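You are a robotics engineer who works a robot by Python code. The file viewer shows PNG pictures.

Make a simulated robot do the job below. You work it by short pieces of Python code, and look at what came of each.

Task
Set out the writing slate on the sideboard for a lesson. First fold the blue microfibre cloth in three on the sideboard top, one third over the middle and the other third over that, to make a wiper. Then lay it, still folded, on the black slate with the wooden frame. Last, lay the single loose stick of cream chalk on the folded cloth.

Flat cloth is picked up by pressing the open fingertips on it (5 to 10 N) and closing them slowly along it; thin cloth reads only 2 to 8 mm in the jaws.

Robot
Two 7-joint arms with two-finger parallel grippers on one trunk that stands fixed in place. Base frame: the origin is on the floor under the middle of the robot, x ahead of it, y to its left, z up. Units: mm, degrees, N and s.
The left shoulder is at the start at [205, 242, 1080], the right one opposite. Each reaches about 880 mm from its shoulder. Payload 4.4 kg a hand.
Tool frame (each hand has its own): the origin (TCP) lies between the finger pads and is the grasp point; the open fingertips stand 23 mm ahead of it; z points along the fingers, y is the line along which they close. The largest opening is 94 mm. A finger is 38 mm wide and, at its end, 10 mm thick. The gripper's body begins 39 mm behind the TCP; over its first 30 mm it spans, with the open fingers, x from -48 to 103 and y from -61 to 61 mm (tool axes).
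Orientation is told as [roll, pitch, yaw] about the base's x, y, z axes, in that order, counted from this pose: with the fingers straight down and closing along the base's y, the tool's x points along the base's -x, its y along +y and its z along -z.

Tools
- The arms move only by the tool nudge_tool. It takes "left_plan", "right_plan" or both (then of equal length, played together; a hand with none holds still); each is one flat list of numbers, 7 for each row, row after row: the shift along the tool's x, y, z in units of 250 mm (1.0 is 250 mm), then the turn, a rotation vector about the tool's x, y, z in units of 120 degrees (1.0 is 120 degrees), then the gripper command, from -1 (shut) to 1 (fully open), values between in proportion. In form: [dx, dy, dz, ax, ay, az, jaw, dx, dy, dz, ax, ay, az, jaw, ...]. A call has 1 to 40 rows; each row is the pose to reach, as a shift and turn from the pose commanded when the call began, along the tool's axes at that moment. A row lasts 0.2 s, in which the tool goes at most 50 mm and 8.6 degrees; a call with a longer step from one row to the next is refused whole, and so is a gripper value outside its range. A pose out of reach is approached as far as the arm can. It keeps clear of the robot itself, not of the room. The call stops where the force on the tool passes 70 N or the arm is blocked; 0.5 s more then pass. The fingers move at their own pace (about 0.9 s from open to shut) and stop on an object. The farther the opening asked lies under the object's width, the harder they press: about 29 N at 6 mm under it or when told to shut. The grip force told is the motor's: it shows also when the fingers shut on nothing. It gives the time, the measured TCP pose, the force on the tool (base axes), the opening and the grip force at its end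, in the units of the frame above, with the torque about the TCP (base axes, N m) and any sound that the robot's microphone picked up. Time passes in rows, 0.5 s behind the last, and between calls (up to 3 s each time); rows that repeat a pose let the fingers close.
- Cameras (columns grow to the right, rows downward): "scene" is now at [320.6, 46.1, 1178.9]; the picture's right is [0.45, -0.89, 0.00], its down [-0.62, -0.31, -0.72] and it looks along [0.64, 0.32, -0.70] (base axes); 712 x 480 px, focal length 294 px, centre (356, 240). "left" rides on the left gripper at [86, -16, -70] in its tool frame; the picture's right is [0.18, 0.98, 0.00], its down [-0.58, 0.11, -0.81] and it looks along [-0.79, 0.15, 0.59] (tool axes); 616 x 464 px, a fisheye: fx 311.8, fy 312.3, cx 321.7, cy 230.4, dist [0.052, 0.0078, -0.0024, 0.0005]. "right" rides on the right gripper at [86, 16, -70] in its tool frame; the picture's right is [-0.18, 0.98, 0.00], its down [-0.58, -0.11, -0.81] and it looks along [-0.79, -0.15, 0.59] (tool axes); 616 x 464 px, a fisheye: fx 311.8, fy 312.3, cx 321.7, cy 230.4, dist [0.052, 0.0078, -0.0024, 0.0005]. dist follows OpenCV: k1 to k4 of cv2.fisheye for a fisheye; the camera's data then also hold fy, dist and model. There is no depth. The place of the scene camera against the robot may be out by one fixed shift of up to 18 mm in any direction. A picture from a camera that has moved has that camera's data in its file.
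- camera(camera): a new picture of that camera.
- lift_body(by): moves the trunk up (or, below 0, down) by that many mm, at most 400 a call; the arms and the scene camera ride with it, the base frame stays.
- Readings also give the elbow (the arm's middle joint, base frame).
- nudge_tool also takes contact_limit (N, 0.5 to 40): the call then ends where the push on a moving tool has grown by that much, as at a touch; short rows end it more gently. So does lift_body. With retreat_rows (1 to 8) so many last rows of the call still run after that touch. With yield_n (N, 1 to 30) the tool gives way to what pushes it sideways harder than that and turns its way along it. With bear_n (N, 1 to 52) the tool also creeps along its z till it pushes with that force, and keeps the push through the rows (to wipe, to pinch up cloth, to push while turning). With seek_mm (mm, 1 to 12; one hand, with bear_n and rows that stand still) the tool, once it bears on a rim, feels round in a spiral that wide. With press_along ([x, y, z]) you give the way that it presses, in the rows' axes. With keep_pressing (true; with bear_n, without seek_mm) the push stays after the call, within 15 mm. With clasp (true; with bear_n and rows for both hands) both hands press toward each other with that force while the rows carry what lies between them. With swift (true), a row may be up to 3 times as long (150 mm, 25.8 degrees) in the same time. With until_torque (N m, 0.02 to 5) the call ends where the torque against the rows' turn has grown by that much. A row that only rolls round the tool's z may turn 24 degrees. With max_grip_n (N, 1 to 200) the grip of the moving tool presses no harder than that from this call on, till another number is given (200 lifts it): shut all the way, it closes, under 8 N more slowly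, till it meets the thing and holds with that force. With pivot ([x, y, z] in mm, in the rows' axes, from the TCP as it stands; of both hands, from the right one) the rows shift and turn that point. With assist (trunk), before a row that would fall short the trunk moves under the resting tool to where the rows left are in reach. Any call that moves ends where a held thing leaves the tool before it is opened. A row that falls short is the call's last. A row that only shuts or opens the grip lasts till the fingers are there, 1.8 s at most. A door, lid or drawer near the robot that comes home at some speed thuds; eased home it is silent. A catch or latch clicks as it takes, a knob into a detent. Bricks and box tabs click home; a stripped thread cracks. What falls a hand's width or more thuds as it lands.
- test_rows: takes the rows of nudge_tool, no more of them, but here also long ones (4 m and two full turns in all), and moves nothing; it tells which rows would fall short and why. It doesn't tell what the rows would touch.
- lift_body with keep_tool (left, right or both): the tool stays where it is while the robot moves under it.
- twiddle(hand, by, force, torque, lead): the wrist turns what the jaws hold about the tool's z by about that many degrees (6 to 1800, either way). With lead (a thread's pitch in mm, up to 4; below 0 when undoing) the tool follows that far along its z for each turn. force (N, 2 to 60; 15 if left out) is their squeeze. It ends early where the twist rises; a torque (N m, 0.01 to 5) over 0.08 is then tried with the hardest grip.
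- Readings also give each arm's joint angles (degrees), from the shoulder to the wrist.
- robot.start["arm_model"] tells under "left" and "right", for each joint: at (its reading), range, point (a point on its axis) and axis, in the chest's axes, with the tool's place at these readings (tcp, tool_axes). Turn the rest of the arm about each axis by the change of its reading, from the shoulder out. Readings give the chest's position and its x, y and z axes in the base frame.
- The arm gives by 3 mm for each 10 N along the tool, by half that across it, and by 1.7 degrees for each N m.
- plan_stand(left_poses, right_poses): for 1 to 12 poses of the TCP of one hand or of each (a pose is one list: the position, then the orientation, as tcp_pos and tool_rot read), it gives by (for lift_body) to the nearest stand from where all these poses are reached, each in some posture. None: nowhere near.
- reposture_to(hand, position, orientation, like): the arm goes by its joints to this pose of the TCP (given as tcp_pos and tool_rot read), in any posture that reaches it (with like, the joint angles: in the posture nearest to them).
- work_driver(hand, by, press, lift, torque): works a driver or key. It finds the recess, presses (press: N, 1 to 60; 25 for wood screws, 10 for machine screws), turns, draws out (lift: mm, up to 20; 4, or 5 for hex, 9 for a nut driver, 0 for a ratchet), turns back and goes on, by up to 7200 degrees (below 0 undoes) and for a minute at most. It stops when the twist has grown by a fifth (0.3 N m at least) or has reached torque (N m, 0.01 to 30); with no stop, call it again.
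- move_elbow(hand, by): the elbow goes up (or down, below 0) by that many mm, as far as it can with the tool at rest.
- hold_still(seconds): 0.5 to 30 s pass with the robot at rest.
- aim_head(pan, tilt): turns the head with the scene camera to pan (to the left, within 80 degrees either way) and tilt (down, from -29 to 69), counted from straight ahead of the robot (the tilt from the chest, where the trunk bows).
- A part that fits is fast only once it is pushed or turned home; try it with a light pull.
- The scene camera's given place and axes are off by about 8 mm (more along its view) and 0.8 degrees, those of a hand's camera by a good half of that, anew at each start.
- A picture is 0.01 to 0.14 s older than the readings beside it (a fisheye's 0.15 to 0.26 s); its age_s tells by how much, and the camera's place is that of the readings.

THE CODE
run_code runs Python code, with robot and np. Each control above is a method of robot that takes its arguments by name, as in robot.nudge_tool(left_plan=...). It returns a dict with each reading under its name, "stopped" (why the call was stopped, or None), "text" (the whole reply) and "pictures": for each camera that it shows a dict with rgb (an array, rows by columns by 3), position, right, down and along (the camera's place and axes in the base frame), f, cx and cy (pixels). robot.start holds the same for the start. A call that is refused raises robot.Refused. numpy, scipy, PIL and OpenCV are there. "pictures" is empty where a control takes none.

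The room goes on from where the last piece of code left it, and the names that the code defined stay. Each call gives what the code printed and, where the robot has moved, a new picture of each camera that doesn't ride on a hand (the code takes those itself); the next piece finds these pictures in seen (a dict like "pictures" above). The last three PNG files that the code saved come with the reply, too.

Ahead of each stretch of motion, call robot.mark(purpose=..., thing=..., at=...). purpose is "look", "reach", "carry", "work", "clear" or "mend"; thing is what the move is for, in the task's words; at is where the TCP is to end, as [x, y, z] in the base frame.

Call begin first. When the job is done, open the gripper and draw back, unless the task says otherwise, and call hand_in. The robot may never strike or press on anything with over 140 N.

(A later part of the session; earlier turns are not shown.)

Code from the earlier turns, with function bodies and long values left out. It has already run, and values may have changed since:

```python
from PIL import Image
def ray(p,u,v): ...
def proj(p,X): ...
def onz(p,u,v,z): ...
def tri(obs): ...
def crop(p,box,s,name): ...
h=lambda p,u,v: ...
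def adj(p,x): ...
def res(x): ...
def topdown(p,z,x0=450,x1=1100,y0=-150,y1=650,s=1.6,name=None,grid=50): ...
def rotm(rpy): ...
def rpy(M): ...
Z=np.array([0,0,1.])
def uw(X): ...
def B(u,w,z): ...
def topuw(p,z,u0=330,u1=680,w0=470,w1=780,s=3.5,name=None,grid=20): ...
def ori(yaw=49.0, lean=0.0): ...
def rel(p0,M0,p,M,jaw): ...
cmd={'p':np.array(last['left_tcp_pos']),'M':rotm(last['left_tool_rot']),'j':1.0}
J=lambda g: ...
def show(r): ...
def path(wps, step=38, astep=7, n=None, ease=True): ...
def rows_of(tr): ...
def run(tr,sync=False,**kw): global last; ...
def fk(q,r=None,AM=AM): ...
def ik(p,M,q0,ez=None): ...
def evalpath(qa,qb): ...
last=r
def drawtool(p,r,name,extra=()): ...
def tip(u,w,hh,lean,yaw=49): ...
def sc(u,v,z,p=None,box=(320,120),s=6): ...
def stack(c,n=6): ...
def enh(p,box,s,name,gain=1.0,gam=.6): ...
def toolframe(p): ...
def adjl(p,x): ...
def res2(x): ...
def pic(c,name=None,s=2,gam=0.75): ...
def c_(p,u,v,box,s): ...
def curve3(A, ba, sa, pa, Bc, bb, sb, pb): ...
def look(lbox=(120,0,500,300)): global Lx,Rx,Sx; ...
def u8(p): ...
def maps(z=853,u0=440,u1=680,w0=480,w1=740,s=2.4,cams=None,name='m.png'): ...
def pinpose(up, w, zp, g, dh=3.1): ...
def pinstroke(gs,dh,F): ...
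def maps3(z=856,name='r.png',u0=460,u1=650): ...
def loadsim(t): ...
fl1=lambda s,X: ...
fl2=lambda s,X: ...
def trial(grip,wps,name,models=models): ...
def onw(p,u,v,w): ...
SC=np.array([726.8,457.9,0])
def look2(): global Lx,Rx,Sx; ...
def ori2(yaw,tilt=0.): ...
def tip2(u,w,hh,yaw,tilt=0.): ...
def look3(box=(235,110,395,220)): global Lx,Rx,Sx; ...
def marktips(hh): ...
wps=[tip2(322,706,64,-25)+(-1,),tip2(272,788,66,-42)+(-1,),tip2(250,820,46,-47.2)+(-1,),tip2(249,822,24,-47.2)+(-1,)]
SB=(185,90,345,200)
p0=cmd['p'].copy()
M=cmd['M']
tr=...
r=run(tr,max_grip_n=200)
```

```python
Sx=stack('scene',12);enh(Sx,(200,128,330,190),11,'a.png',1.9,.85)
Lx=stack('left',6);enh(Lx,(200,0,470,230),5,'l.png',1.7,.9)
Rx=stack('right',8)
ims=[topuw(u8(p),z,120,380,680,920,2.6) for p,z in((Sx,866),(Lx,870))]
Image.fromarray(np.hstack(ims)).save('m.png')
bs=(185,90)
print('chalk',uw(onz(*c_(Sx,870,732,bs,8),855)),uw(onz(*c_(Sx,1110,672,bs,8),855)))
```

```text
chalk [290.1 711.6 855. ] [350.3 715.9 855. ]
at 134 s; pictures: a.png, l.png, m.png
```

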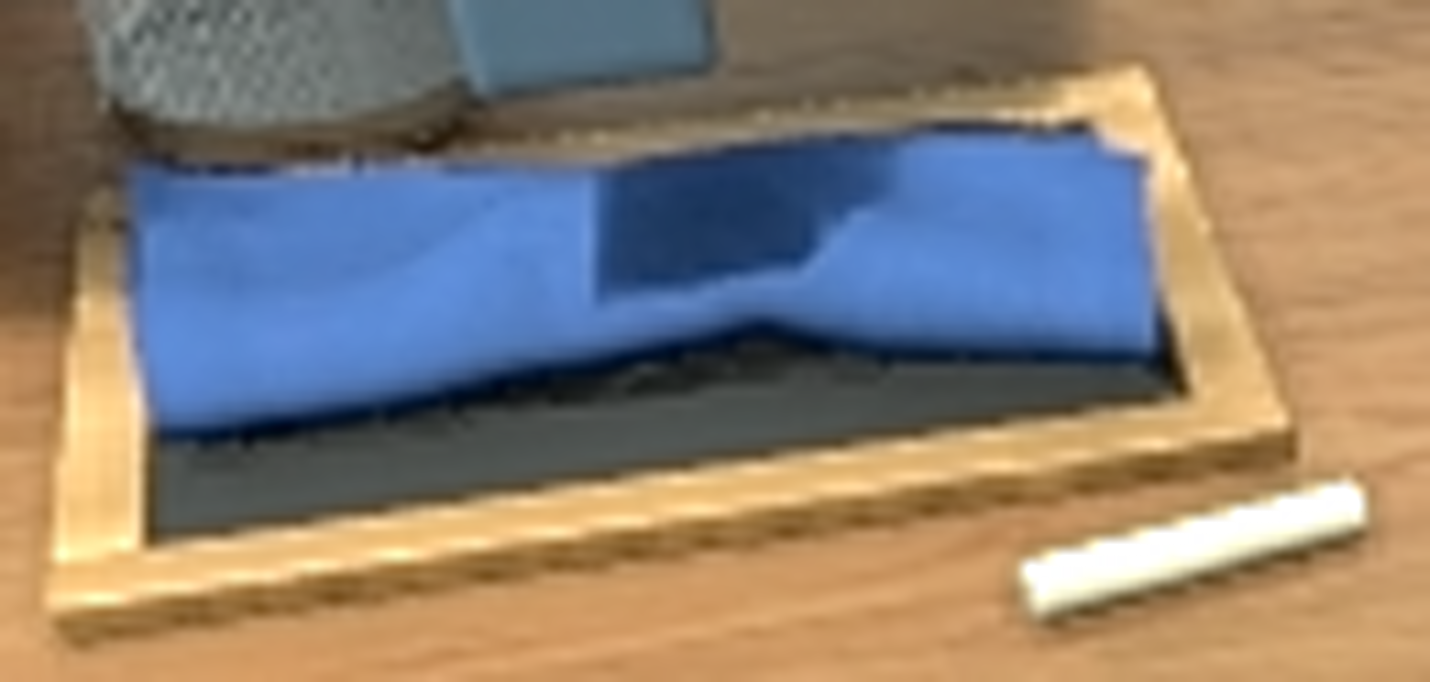

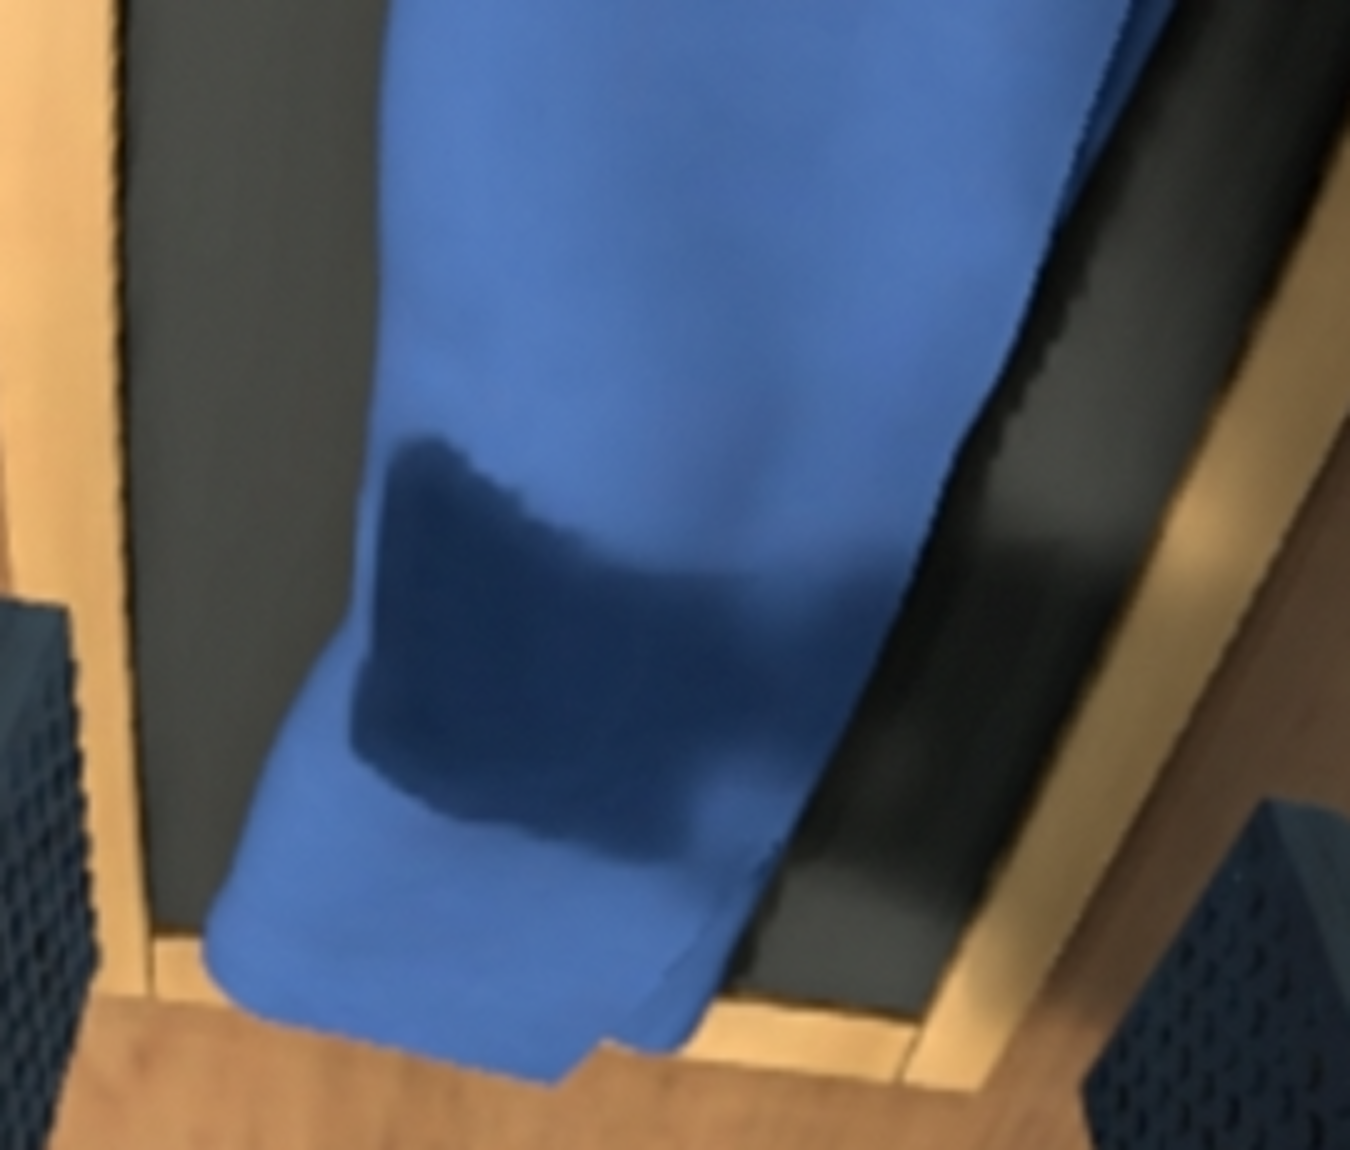

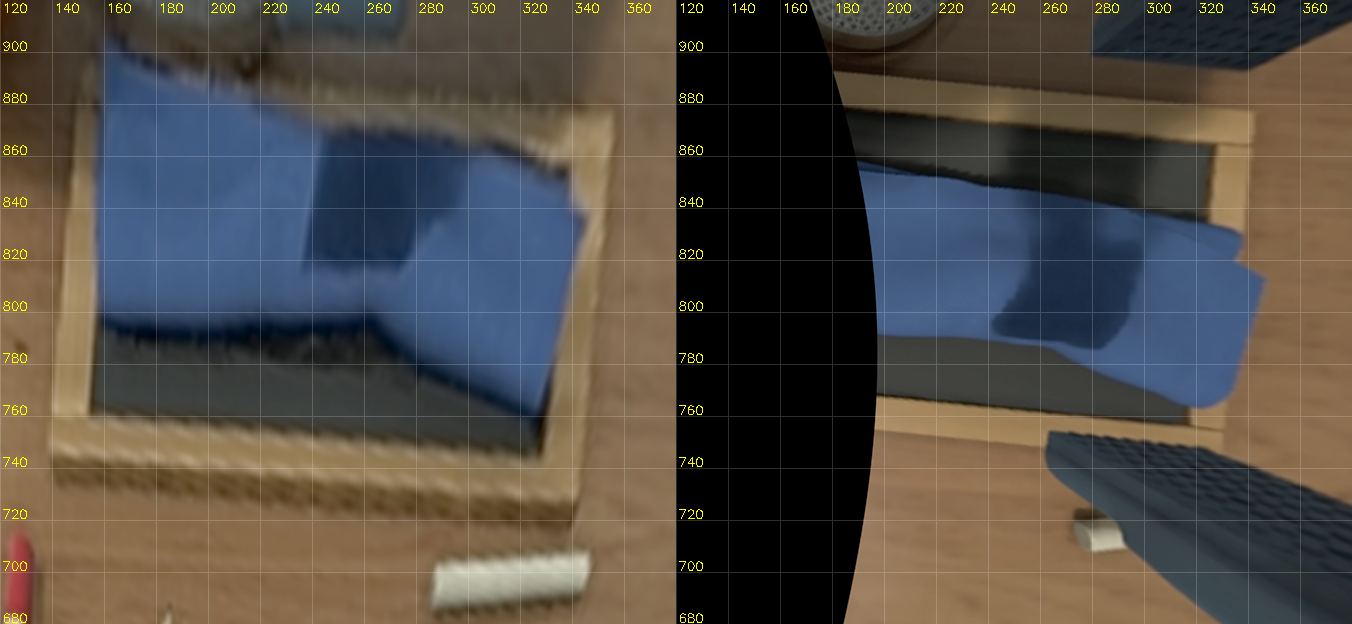

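```python
bs=(200,128);bl=(200,0)
print('flap2 edge');curve3(Lx,bl,5,[(1132,2),(1085,150),(1030,290),(955,460),(905,600),(850,715),(785,840),(650,985),(558,1080)],Sx,bs,11,[(132,165),(230,175),(350,170),(480,165),(600,168),(750,150),(900,138),(1000,145),(1145,158)])
print('near side');curve3(Lx,bl,5,[(385,2),(380,250),(355,600),(280,730),(208,920)],Sx,bs,11,[(160,420),(300,400),(500,360),(650,330),(765,305),(880,330),(1150,335)])
for z in(870,875,880,885,890):print(z,uw(onz(*c_(Sx,132,165,bs,11),z)))
```

```text
flap2 edge
(1132, 2) [187.4 849.7 884.8] [0.1, 0.1] [271.4 173.3]
(1085, 150) [200.7 849.3 883.2] [0.1, 0.1] [350. 170.]
(1030, 290) [214.5 848.1 881.9] [0.1, 0.1] [430.7 166.9]
(955, 460) [233.8 845.7 879.6] [0.1, 0.1] [542.1 166.6]
(905, 600) [252.3 844.9 877.4] [0.1, 0.1] [646.6 162.4]
(850, 715) [267.4 841.7 878.2] [0.1, 0.1] [729.3 152.5]
(785, 840) [286.2 837.4 878.7] [0.0, 0.0] [832.8 143.4]
(650, 985) [310.9 823.8 880.6] [0.1, 0.1] [975.9 143.3]
(558, 1080) [332.9 812.9 879.5] [0.1, 0.1] [1105.   154.4]
near side
(385, 2) [197.1 791.2 871.1] [0.2, 0.2] [382.8 383.4]
(380, 250) [220.5 790.7 871.8] [0.1, 0.1] [520.7 355.9]
(355, 600) [258.9 787.7 874.5] [0.1, 0.1] [741.2 310.2]
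(280, 730) [278.7 777.8 872.5] [0.1, 0.1] [864.1 326.6]
(208, 920) [313.6 764.8 870.6] [0.1, 0.1] [1075.5  333.6]
870 [161.3 895.4 870. ]
875 [162.3 884.1 875. ]
880 [163.2 872.8 880. ]
885 [164.1 861.5 885. ]
890 [165.  850.3 890. ]
at 134 s; pictures: none, as the robot has not moved
```

```python
robot.mark(purpose='reach',thing='cream chalk',at=B(320,713,875.5).round().tolist())
cmd['j']=J(88)
tr=path([tip2(300,742,62,-40)+(J(23),),tip2(320,713,24,-37)+(J(23),)],step=24)
r=run(tr);look3((235,110,395,220));marktips(5)
topuw(u8(Lx),855,260,380,660,770,6,name='m.png',grid=10);
```

```text
stop None | t 136.0 | tcp [708.0, 328.0, 898.5] uw [319.1 712.  898.5] rot [0.4, -0.4, -37.1] F [-0.6, 0.4, 0.0] T [0.0, -0.01, 0.01] gap 22.6 grip 0.1 elbow [443.2, 522.6, 1179.5] q [123.3, 83.1, -103.8, 102.0, 99.9, -68.4, 4.7]
at 136 s; pictures: scene, a.png, l.png, m.png
```

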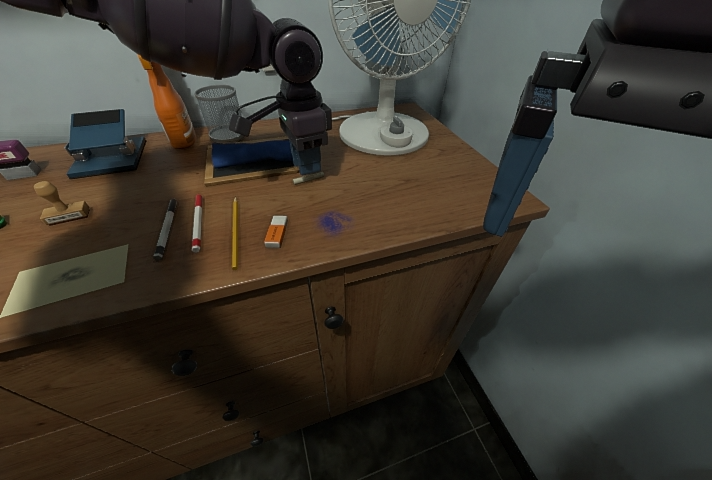

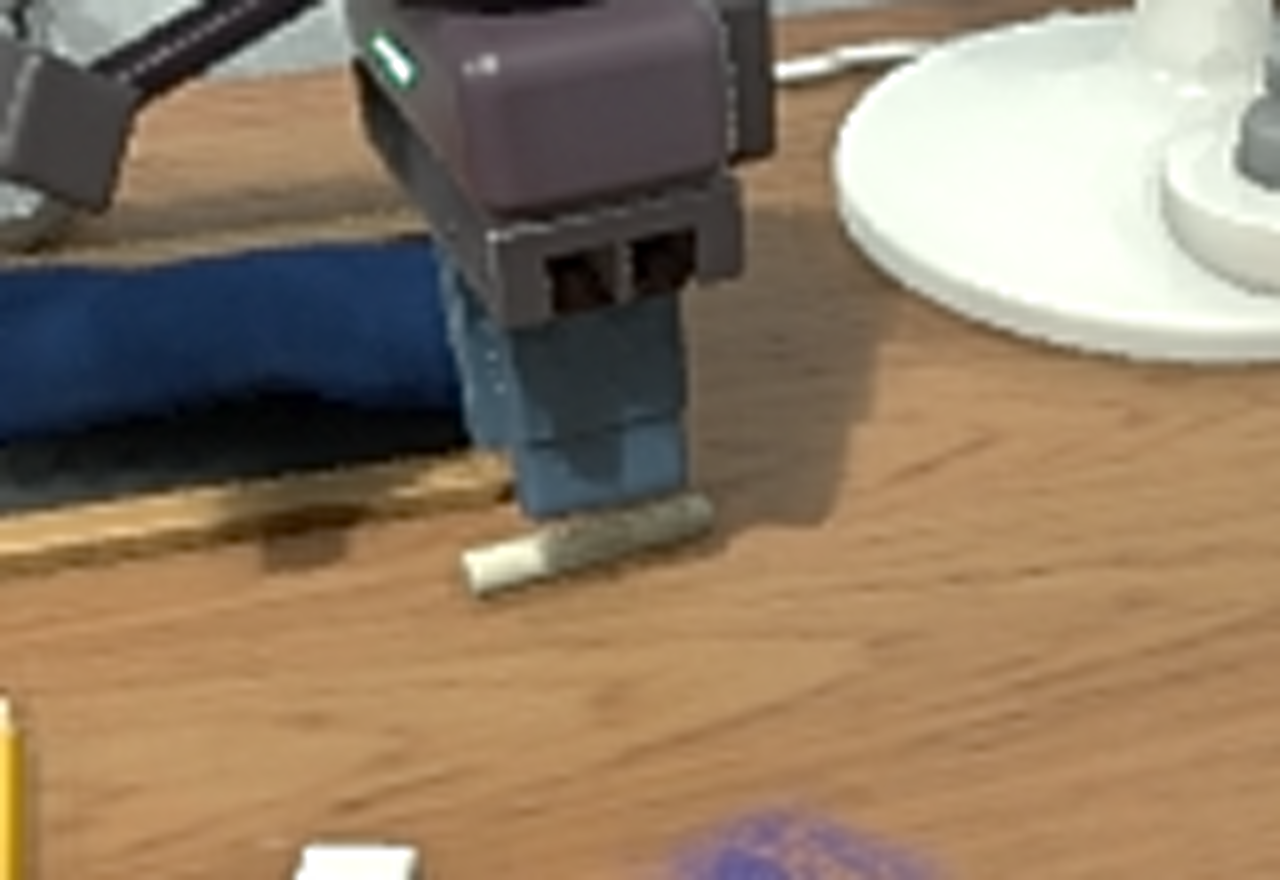

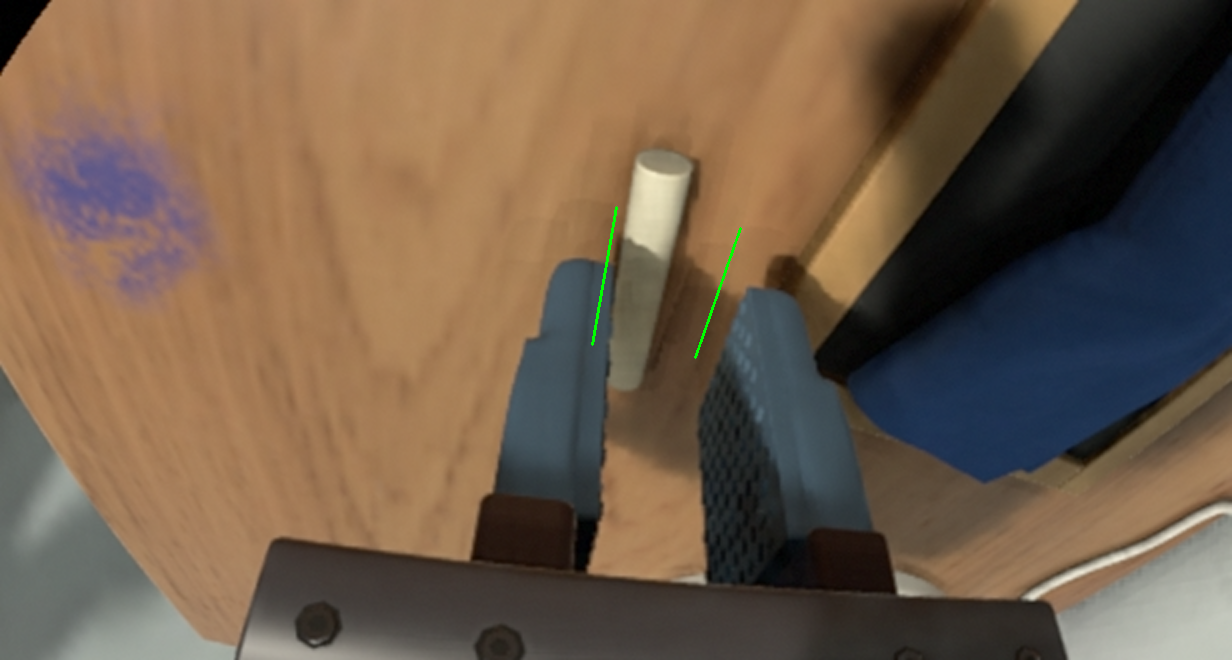

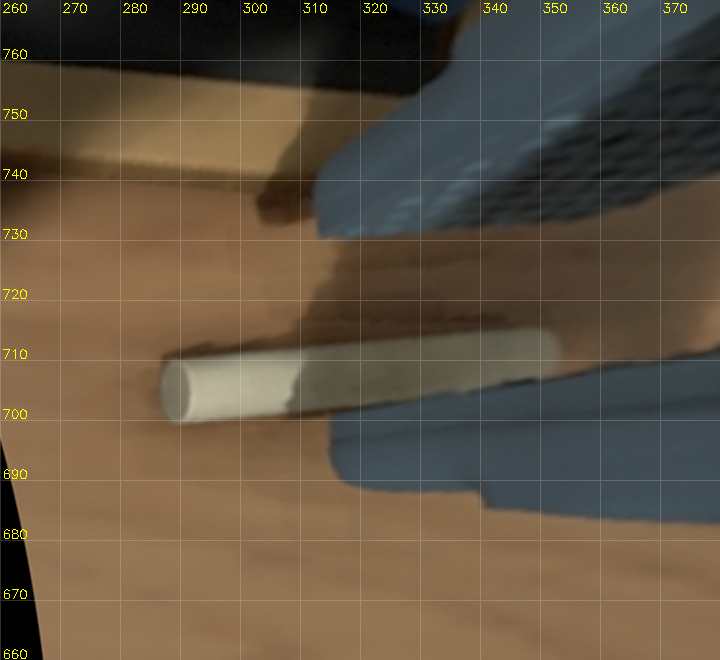

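```python
robot.mark(purpose='reach',thing='cream chalk',at=B(320,708,875).round().tolist())
r=run([tip2(320,w,hh,yw)+(J(23),) for w,hh,yw in [(709.5,19,-36),(708.3,14,-35),(708.3,9,-35),(708.3,5,-35),(708.3,2.2,-35)]],contact_limit=3)
if last['left_tcp_pos'][2]<877.5:
    p0=cmd['p'].copy();M=cmd['M']
    r=run([(p0,M,-1)],max_grip_n=6)
look3((235,110,395,220))
```

```text
stop None | t 137.4 | tcp [704.7, 325.3, 876.7] uw [318.4 707.8 876.7] rot [0.1, -0.5, -35.0] F [-0.2, -0.3, 0.0] T [-0.02, 0.01, 0.0] gap 22.6 grip 0.1 elbow [448.2, 521.4, 1170.0] q [121.1, 82.2, -104.1, 102.2, 98.5, -66.1, 7.9]
stop None | t 139.4 | tcp [704.6, 325.0, 877.2] uw [318.5 707.5 877.2] rot [0.3, -0.1, -35.0] F [0.5, -1.0, 0.2] T [0.0, -0.01, 0.03] gap 9.6 grip 9.7 elbow [448.9, 521.3, 1169.8] q [121.2, 82.0, -104.1, 102.2, 98.4, -66.6, 8.0]
at 139 s; pictures: scene, a.png, l.png
```

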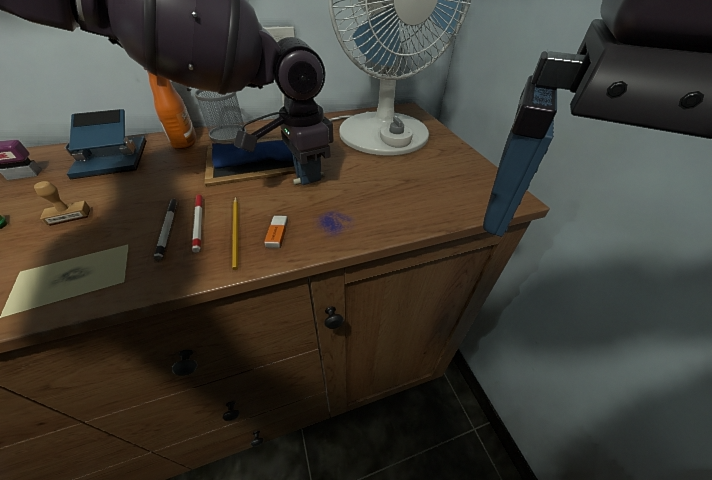

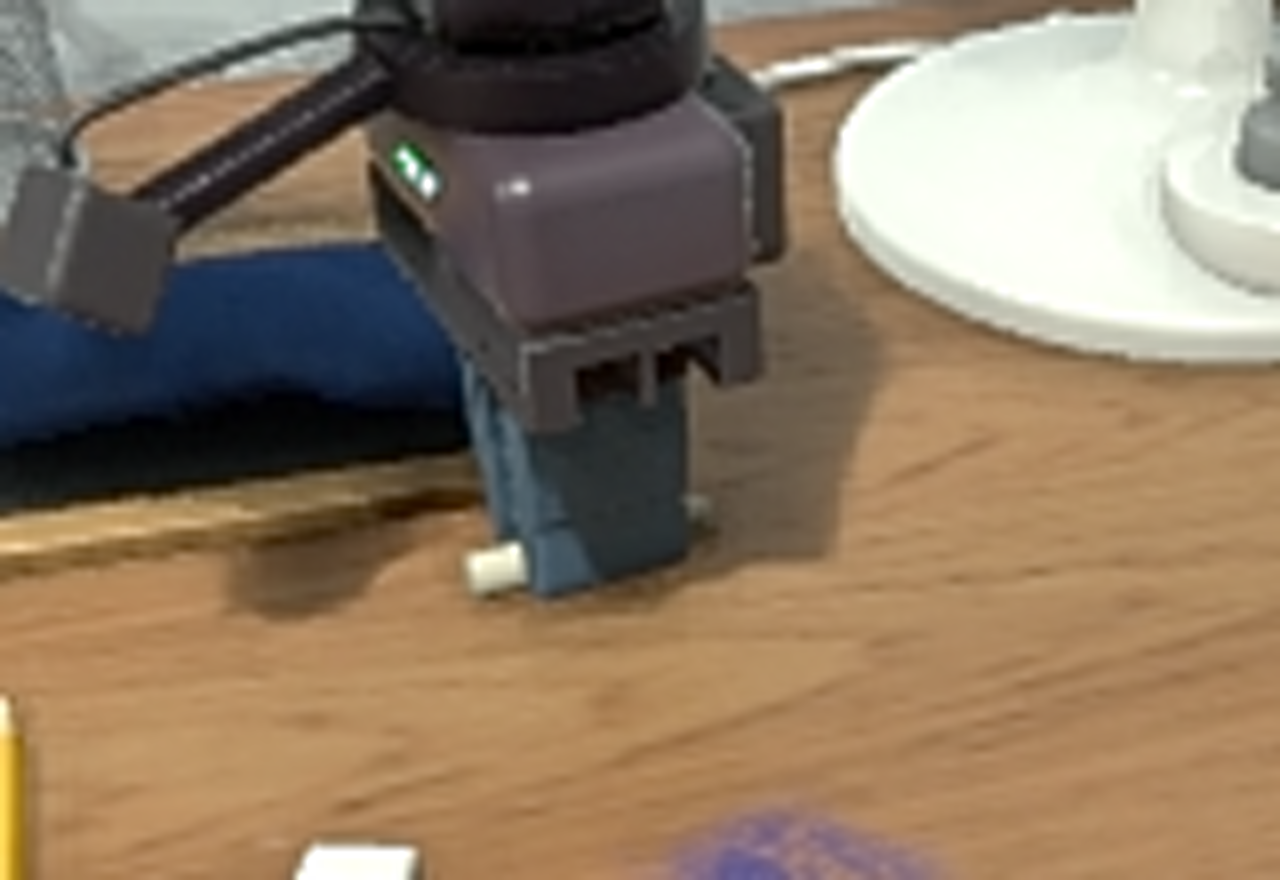

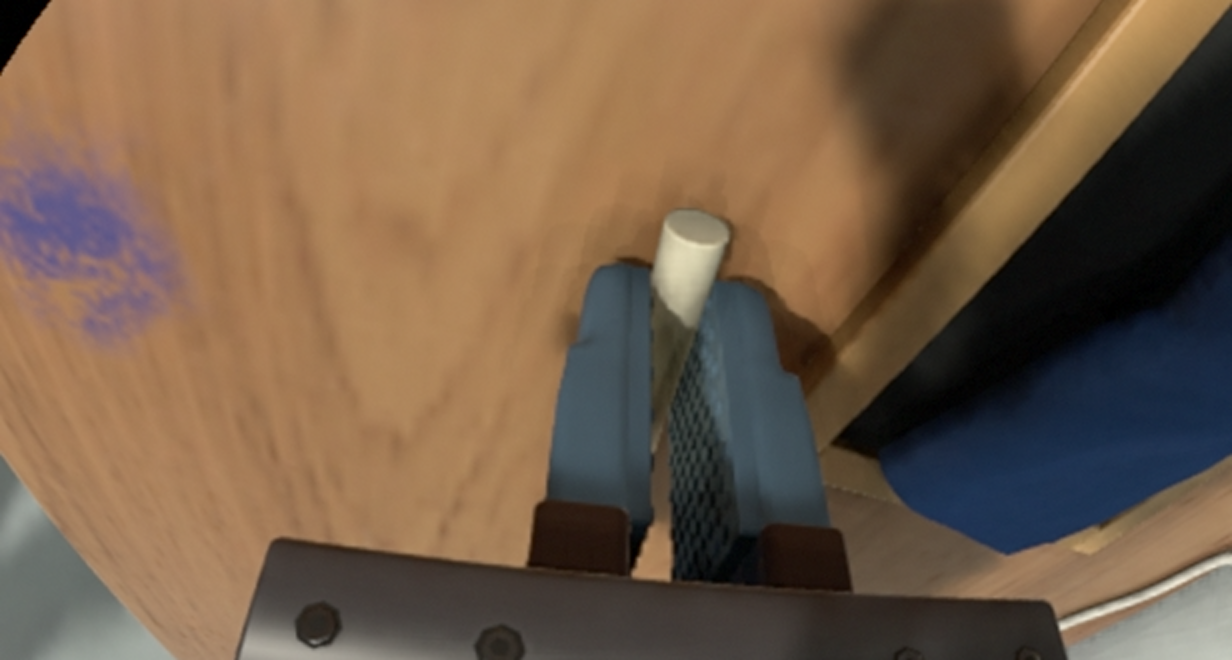

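```python
robot.mark(purpose='mend',thing='cream chalk',at=B(319,708,874).round().tolist())
p0=cmd['p'].copy();M=cmd['M']
r=run([(p0,M,J(16))])
r=run([(p0-Z*1.5,M,J(16)),(p0-Z*2.8,M,J(16))],contact_limit=3)
p0=cmd['p'].copy()
r=run([(p0,M,-1)],max_grip_n=6)
```

```text
stop None | t 140.2 | tcp [704.6, 325.0, 877.2] uw [318.5 707.5 877.2] rot [0.3, -0.1, -35.0] F [-0.2, 0.5, -0.6] T [0.0, -0.02, 0.0] gap 15.7 grip 0.1 elbow [448.9, 521.3, 1169.8] q [121.2, 82.0, -104.1, 102.2, 98.4, -66.6, 8.1]
stop None | t 141.0 | tcp [704.4, 326.3, 873.3] uw [317.5 708.4 873.3] rot [0.3, -0.1, -35.0] F [-0.2, -0.6, -0.3] T [0.02, 0.01, -0.01] gap 15.7 grip 0.0 elbow [447.8, 520.8, 1169.6] q [120.9, 82.0, -104.1, 102.2, 98.2, -66.3, 8.0]
stop None | t 142.0 | tcp [704.3, 326.0, 872.9] uw [317.7 708.1 872.9] rot [0.3, -0.1, -35.0] F [-0.6, 0.3, 0.3] T [0.02, 0.0, 0.0] gap 9.9 grip 6.7 elbow [447.8, 520.8, 1169.6] q [120.8, 82.0, -104.0, 102.2, 98.2, -66.3, 8.1]
at 142 s; pictures: scene
```

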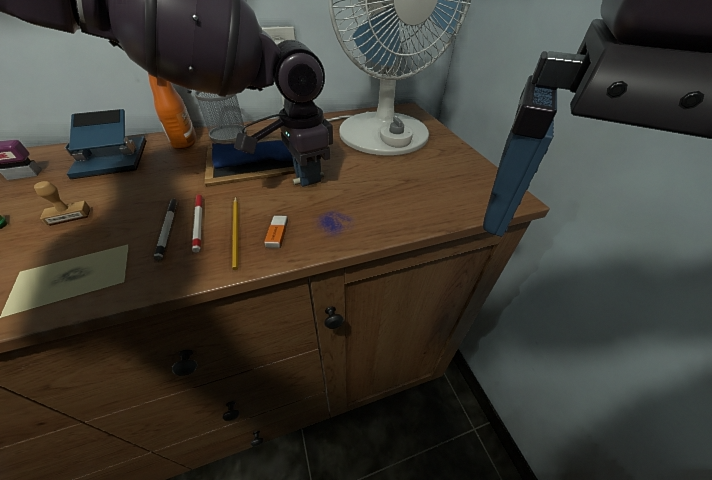

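```python
robot.mark(purpose='carry',thing='cream chalk',at=B(240,821,894).round().tolist())
tr=path([tip2(317,709,26,-35)+(-1,),tip2(300,735,52,-37)+(-1,),tip2(255,803,56,-43)+(-1,),tip2(240,821,42,-44)+(-1,)],step=22)
r=run(tr,max_grip_n=6);look3(SB);marktips(26)
```

```text
clock: 144.4
stop stopped in row 10 (left hand): the held thing left the tool; the commanded pose is now the measured one | t 144.4 | tcp [717.2, 436.1, 932.1] uw [255.2 799.7 932.1] rot [0.1, -0.4, -42.4] F [0.6, 0.2, 0.0] T [0.0, 0.01, 0.01] gap 0.0 grip 22.8 elbow [401.2, 550.1, 1183.5] q [123.4, 90.9, -103.2, 93.1, 104.1, -72.9, -17.6]
at 144 s; pictures: scene, a.png, l.png
```

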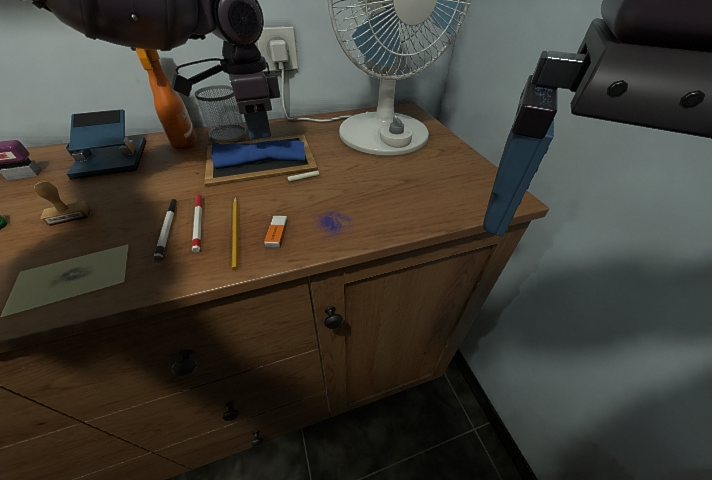

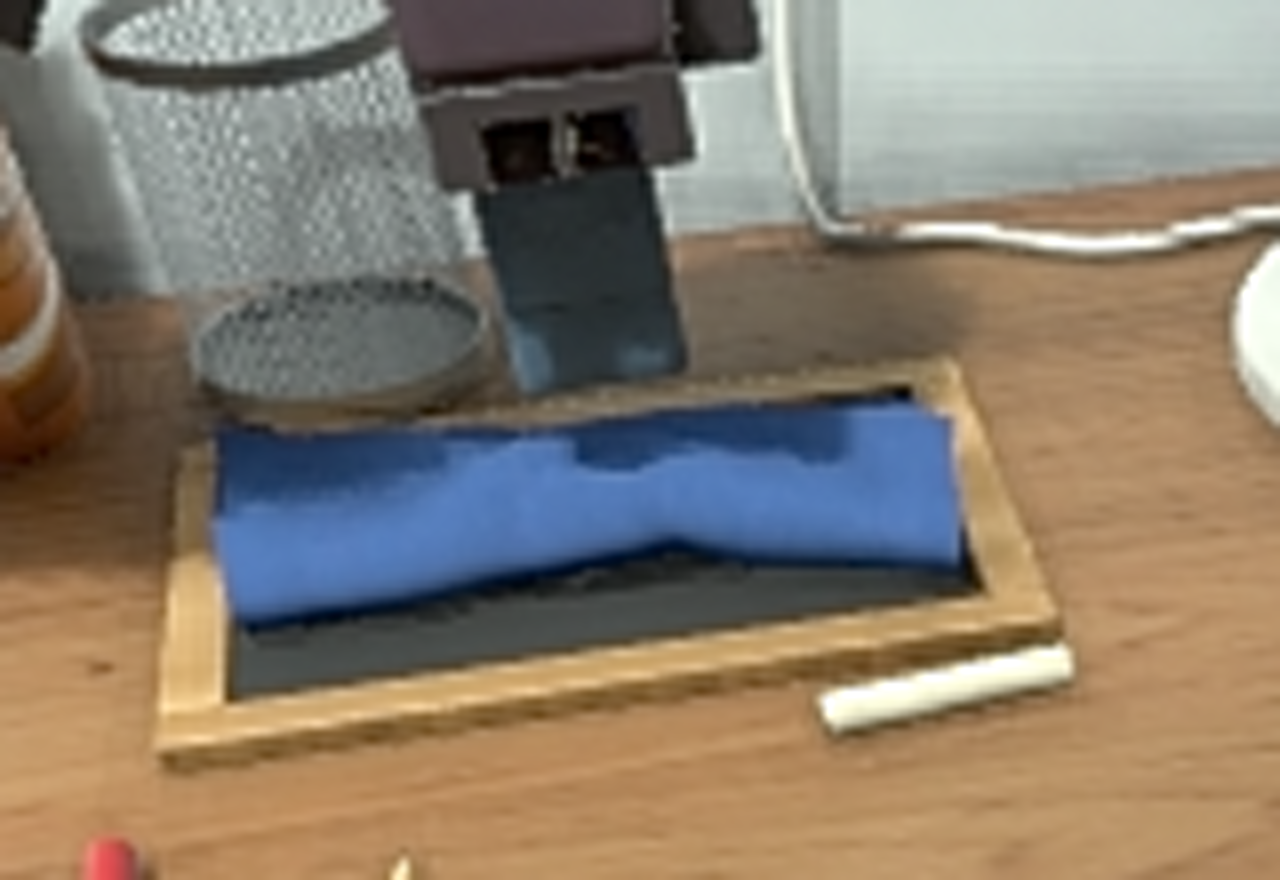

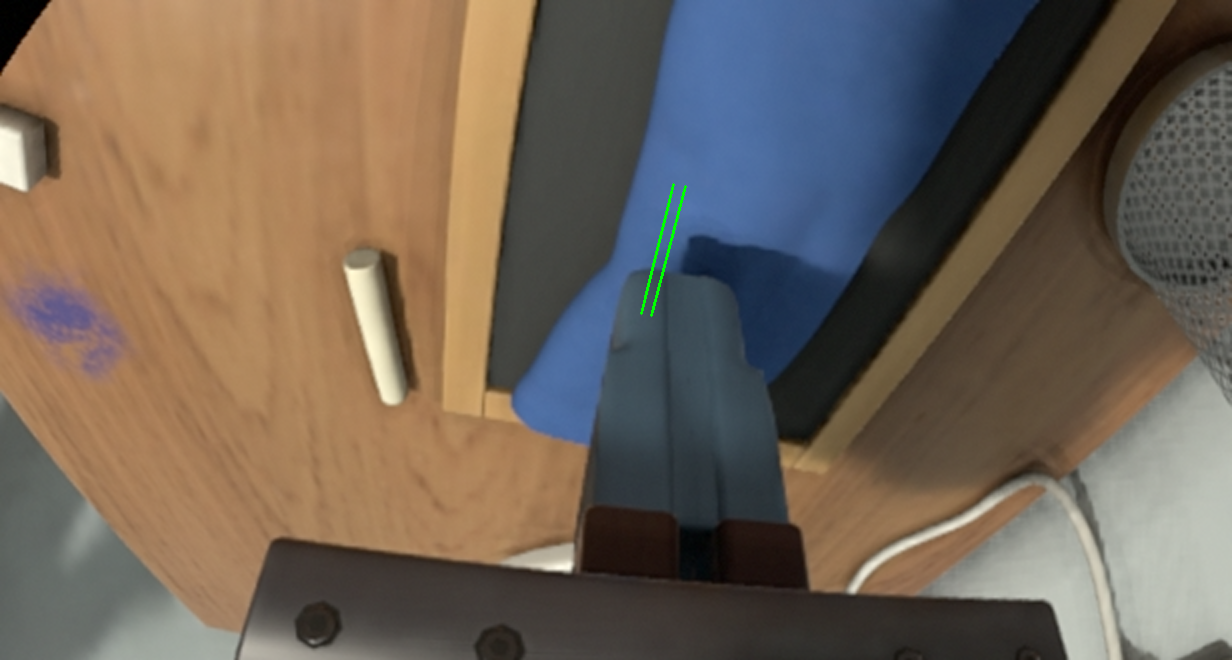

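```python
print(r['text'])
Lx=stack('left',6)
topuw(u8(Lx),855,250,370,670,780,7,name='m.png',grid=10)
for nm,a,b in[('left end',(826,712),(361,260)),('right end',(1070,661),(393,398))]:
    X,e=tri([c_(Sx,*a,SB,8),c_(Lx,*b,(0,0),2)]);print(nm,uw(X),e,uw(onz(*c_(Lx,*b,(0,0),2),855)),uw(onz(*c_(Sx,*a,SB,8),855)))
print([uw(onz(*c_(Lx,*b,(0,0),2),859)) for b in[(443,410),(447,260),(455,130)]])
```

```text
clock: 144.4
left_tcp_pos: [717.2, 436.1, 932.1]
left_tool_rot: [0.1, -0.4, -42.4]
left_wrist_force: [0.6, 0.2, 0.0]
left_torque: [0.0, 0.01, 0.01]
left_finger_gap: 0.0
left_grasp_force: 22.8
left_joint angles: [123.4, 90.9, -103.2, 93.1, 104.1, -72.9, -17.6]
left_elbow: [401.2, 550.1, 1183.5]
right_tcp_pos: [457.5, -28.1, 1087.9]
right_tool_rot: [0.0, 0.0, 0.1]
right_wrist_force: [-0.2, -1.3, -0.9]
right_torque: [0.01, 0.0, -0.01]
right_finger_gap: 94.1
right_grasp_force: 0.0
right_joint angles: [114.7, 42.7, -44.0, 131.4, -69.8, 112.0, -62.1]
right_elbow: [578.3, -319.2, 1109.9]
left joints allow a turn about the tool's z of: [150.0, -190.0]
trunk travel left (down, up): [-102.0, 287.0]
chest position: [164.5, 0.3, 1092.6]
chest axes: [[0.8552, 0.0003, -0.5182], [-0.0001, 1.0, 0.0004], [0.5182, -0.0003, 0.8552]]
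head pan, tilt: [26.8, 44.3]
stopped in row 10 (left hand): the held thing left the tool; the commanded pose is now the measured one
left end [280.8 718.2 858. ] [1.1, 1.1] [281.8 716.9 855. ] [282.5 724.1 855. ]
right end [341.  719.  857.9] [0.7, 0.7] [343.5 717.7 855. ] [342.9 724.6 855. ]
[array([342.7, 737.3, 859. ]), array([276.6, 744.1, 859. ]), array([237.4, 747.9, 859. ])]
at 144 s; pictures: m.png
```

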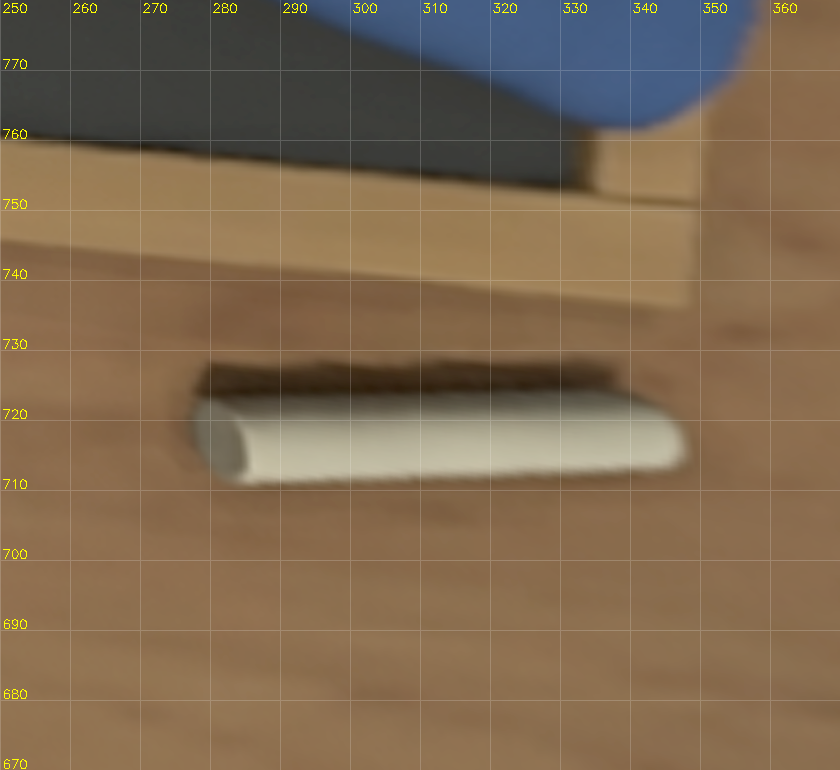

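```python
cmd['M']=rotm(last['left_tool_rot']);cmd['j']=J(0)
robot.mark(purpose='mend',thing='cream chalk',at=B(311,717,874).round().tolist())
tr=path([tip2(296,738,52,-41)+(J(19),),tip2(311,717.5,19,-40)+(J(19),)],step=22)
r=run(tr,max_grip_n=200);look3((235,110,395,220));marktips(5)
topuw(u8(Lx),855,250,370,670,780,7,name='m.png',grid=10);
```

```text
stop None | t 146.4 | tcp [705.8, 336.5, 889.1] uw [311.9 717.  889.1] rot [-0.3, -0.1, -40.2] F [0.1, 0.4, -0.4] T [-0.01, 0.02, 0.02] gap 18.9 grip 0.0 elbow [443.4, 525.8, 1176.1] q [121.6, 83.5, -103.4, 101.4, 100.0, -68.1, 0.5]
at 146 s; pictures: scene, a.png, l.png, m.png
```

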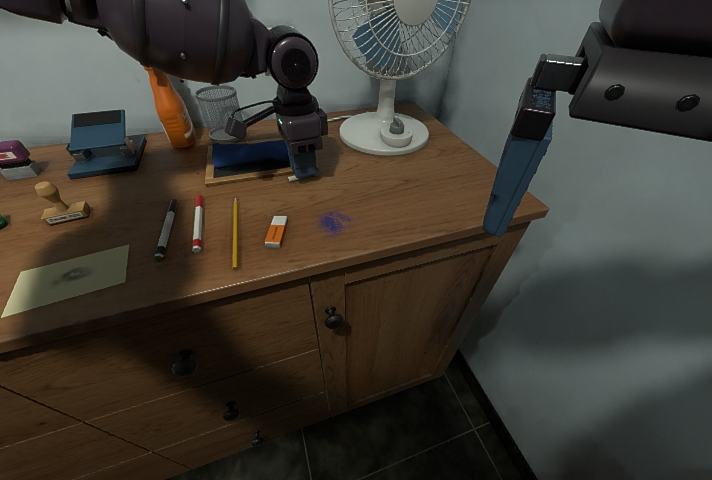

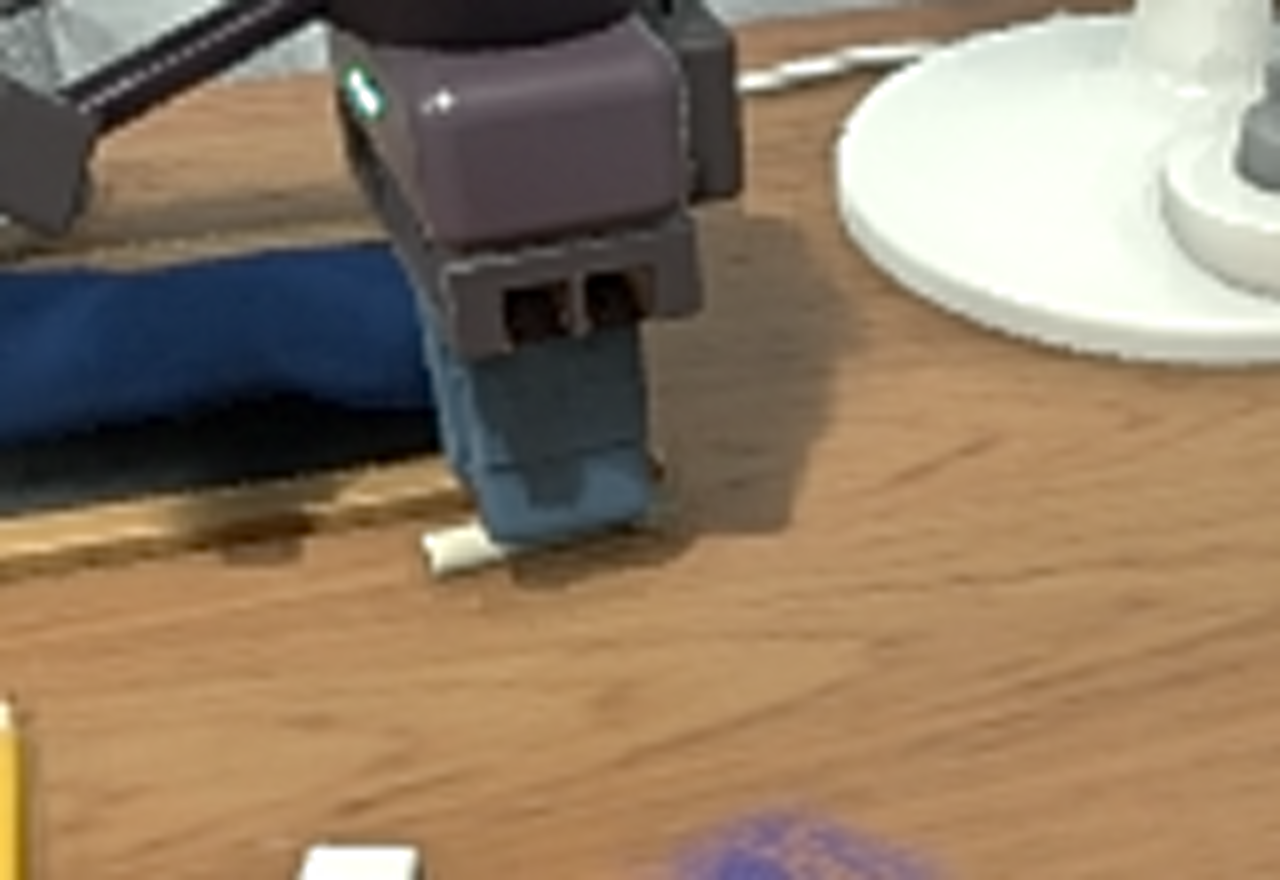

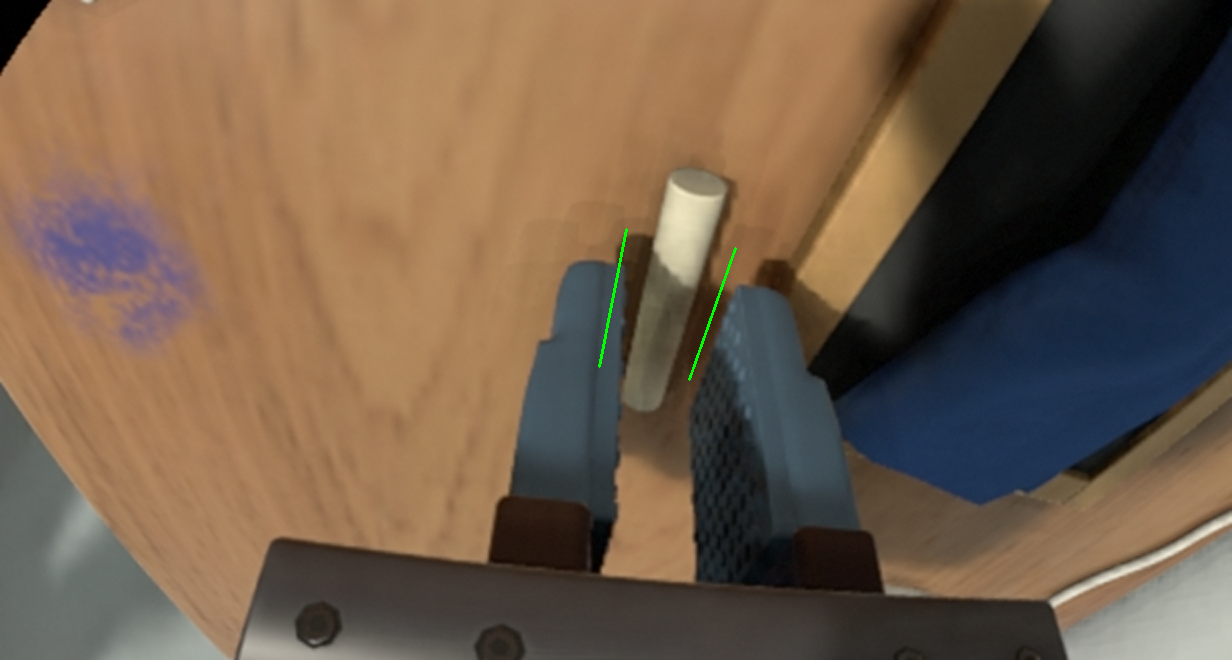

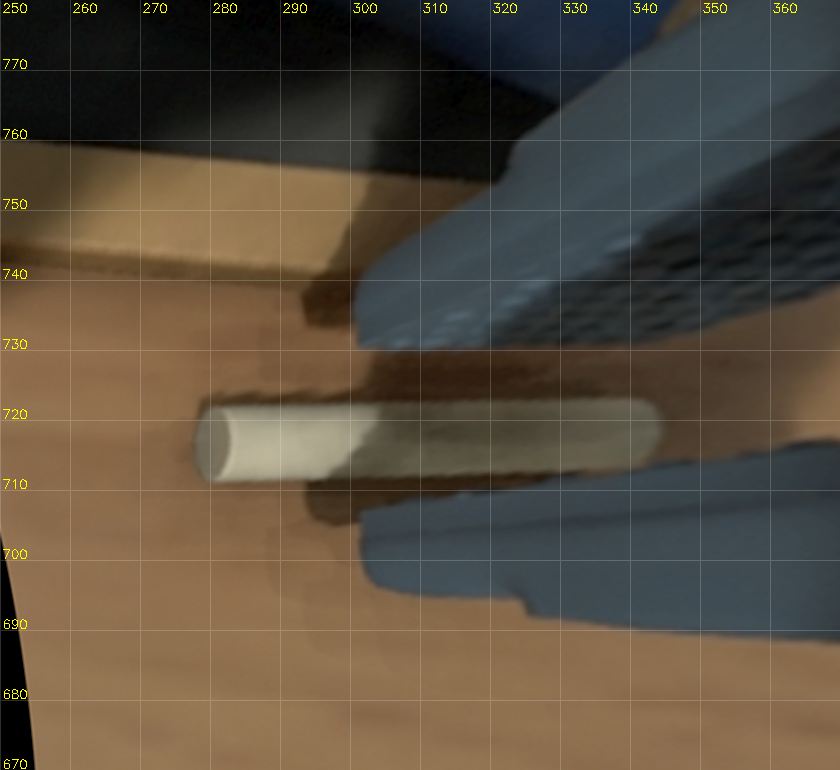

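```python
r=run([tip2(310.5,716.5,hh,-40)+(J(19),) for hh in (13,9,5,2,-1,-3)],contact_limit=2.5)
if last['left_tcp_pos'][2]<875.5:
    p0=cmd['p'].copy();M=cmd['M']
    r=run([(p0,M,J(6))])
    robot.mark(purpose='carry',thing='cream chalk',at=B(240,821,894).round().tolist())
    r=run([(p0+Z*dz,M,J(6)) for dz in (2,6,11,14)])
look3((235,110,395,220))
```

```text
clock: 148.2
stop stopped in row 6 (left hand): the force on the tool changed by as much as was asked; the commanded pose now lies on the row's line, as far along as the tool got | t 148.2 | tcp [703.0, 338.3, 873.4] uw [308.6 716.5 873.4] rot [-0.2, -0.1, -40.2] F [-1.2, 0.3, 0.2] T [0.02, 0.01, -0.02] gap 18.9 grip 0.1 elbow [446.2, 524.1, 1167.1] q [119.6, 82.9, -103.4, 101.3, 98.9, -66.4, 0.9]
stop None | t 149.2 | tcp [703.0, 338.4, 873.5] uw [308.6 716.6 873.5] rot [-0.3, -0.1, -40.2] F [0.9, -0.3, 0.1] T [0.0, 0.0, 0.0] gap 9.5 grip 17.3 elbow [443.5, 526.3, 1170.1] q [119.6, 82.9, -103.4, 101.3, 98.9, -66.4, 0.9]
stop None | t 150.5 | tcp [705.0, 337.0, 887.5] uw [311.  716.9 887.5] rot [-0.3, -0.1, -40.2] F [-0.4, -0.4, 0.0] T [-0.05, -0.01, 0.0] gap 9.5 grip 17.8 elbow [443.0, 524.9, 1173.4] q [120.6, 83.5, -102.5, 101.6, 99.5, -68.1, 0.7]
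at 150 s; pictures: scene, a.png, l.png
```

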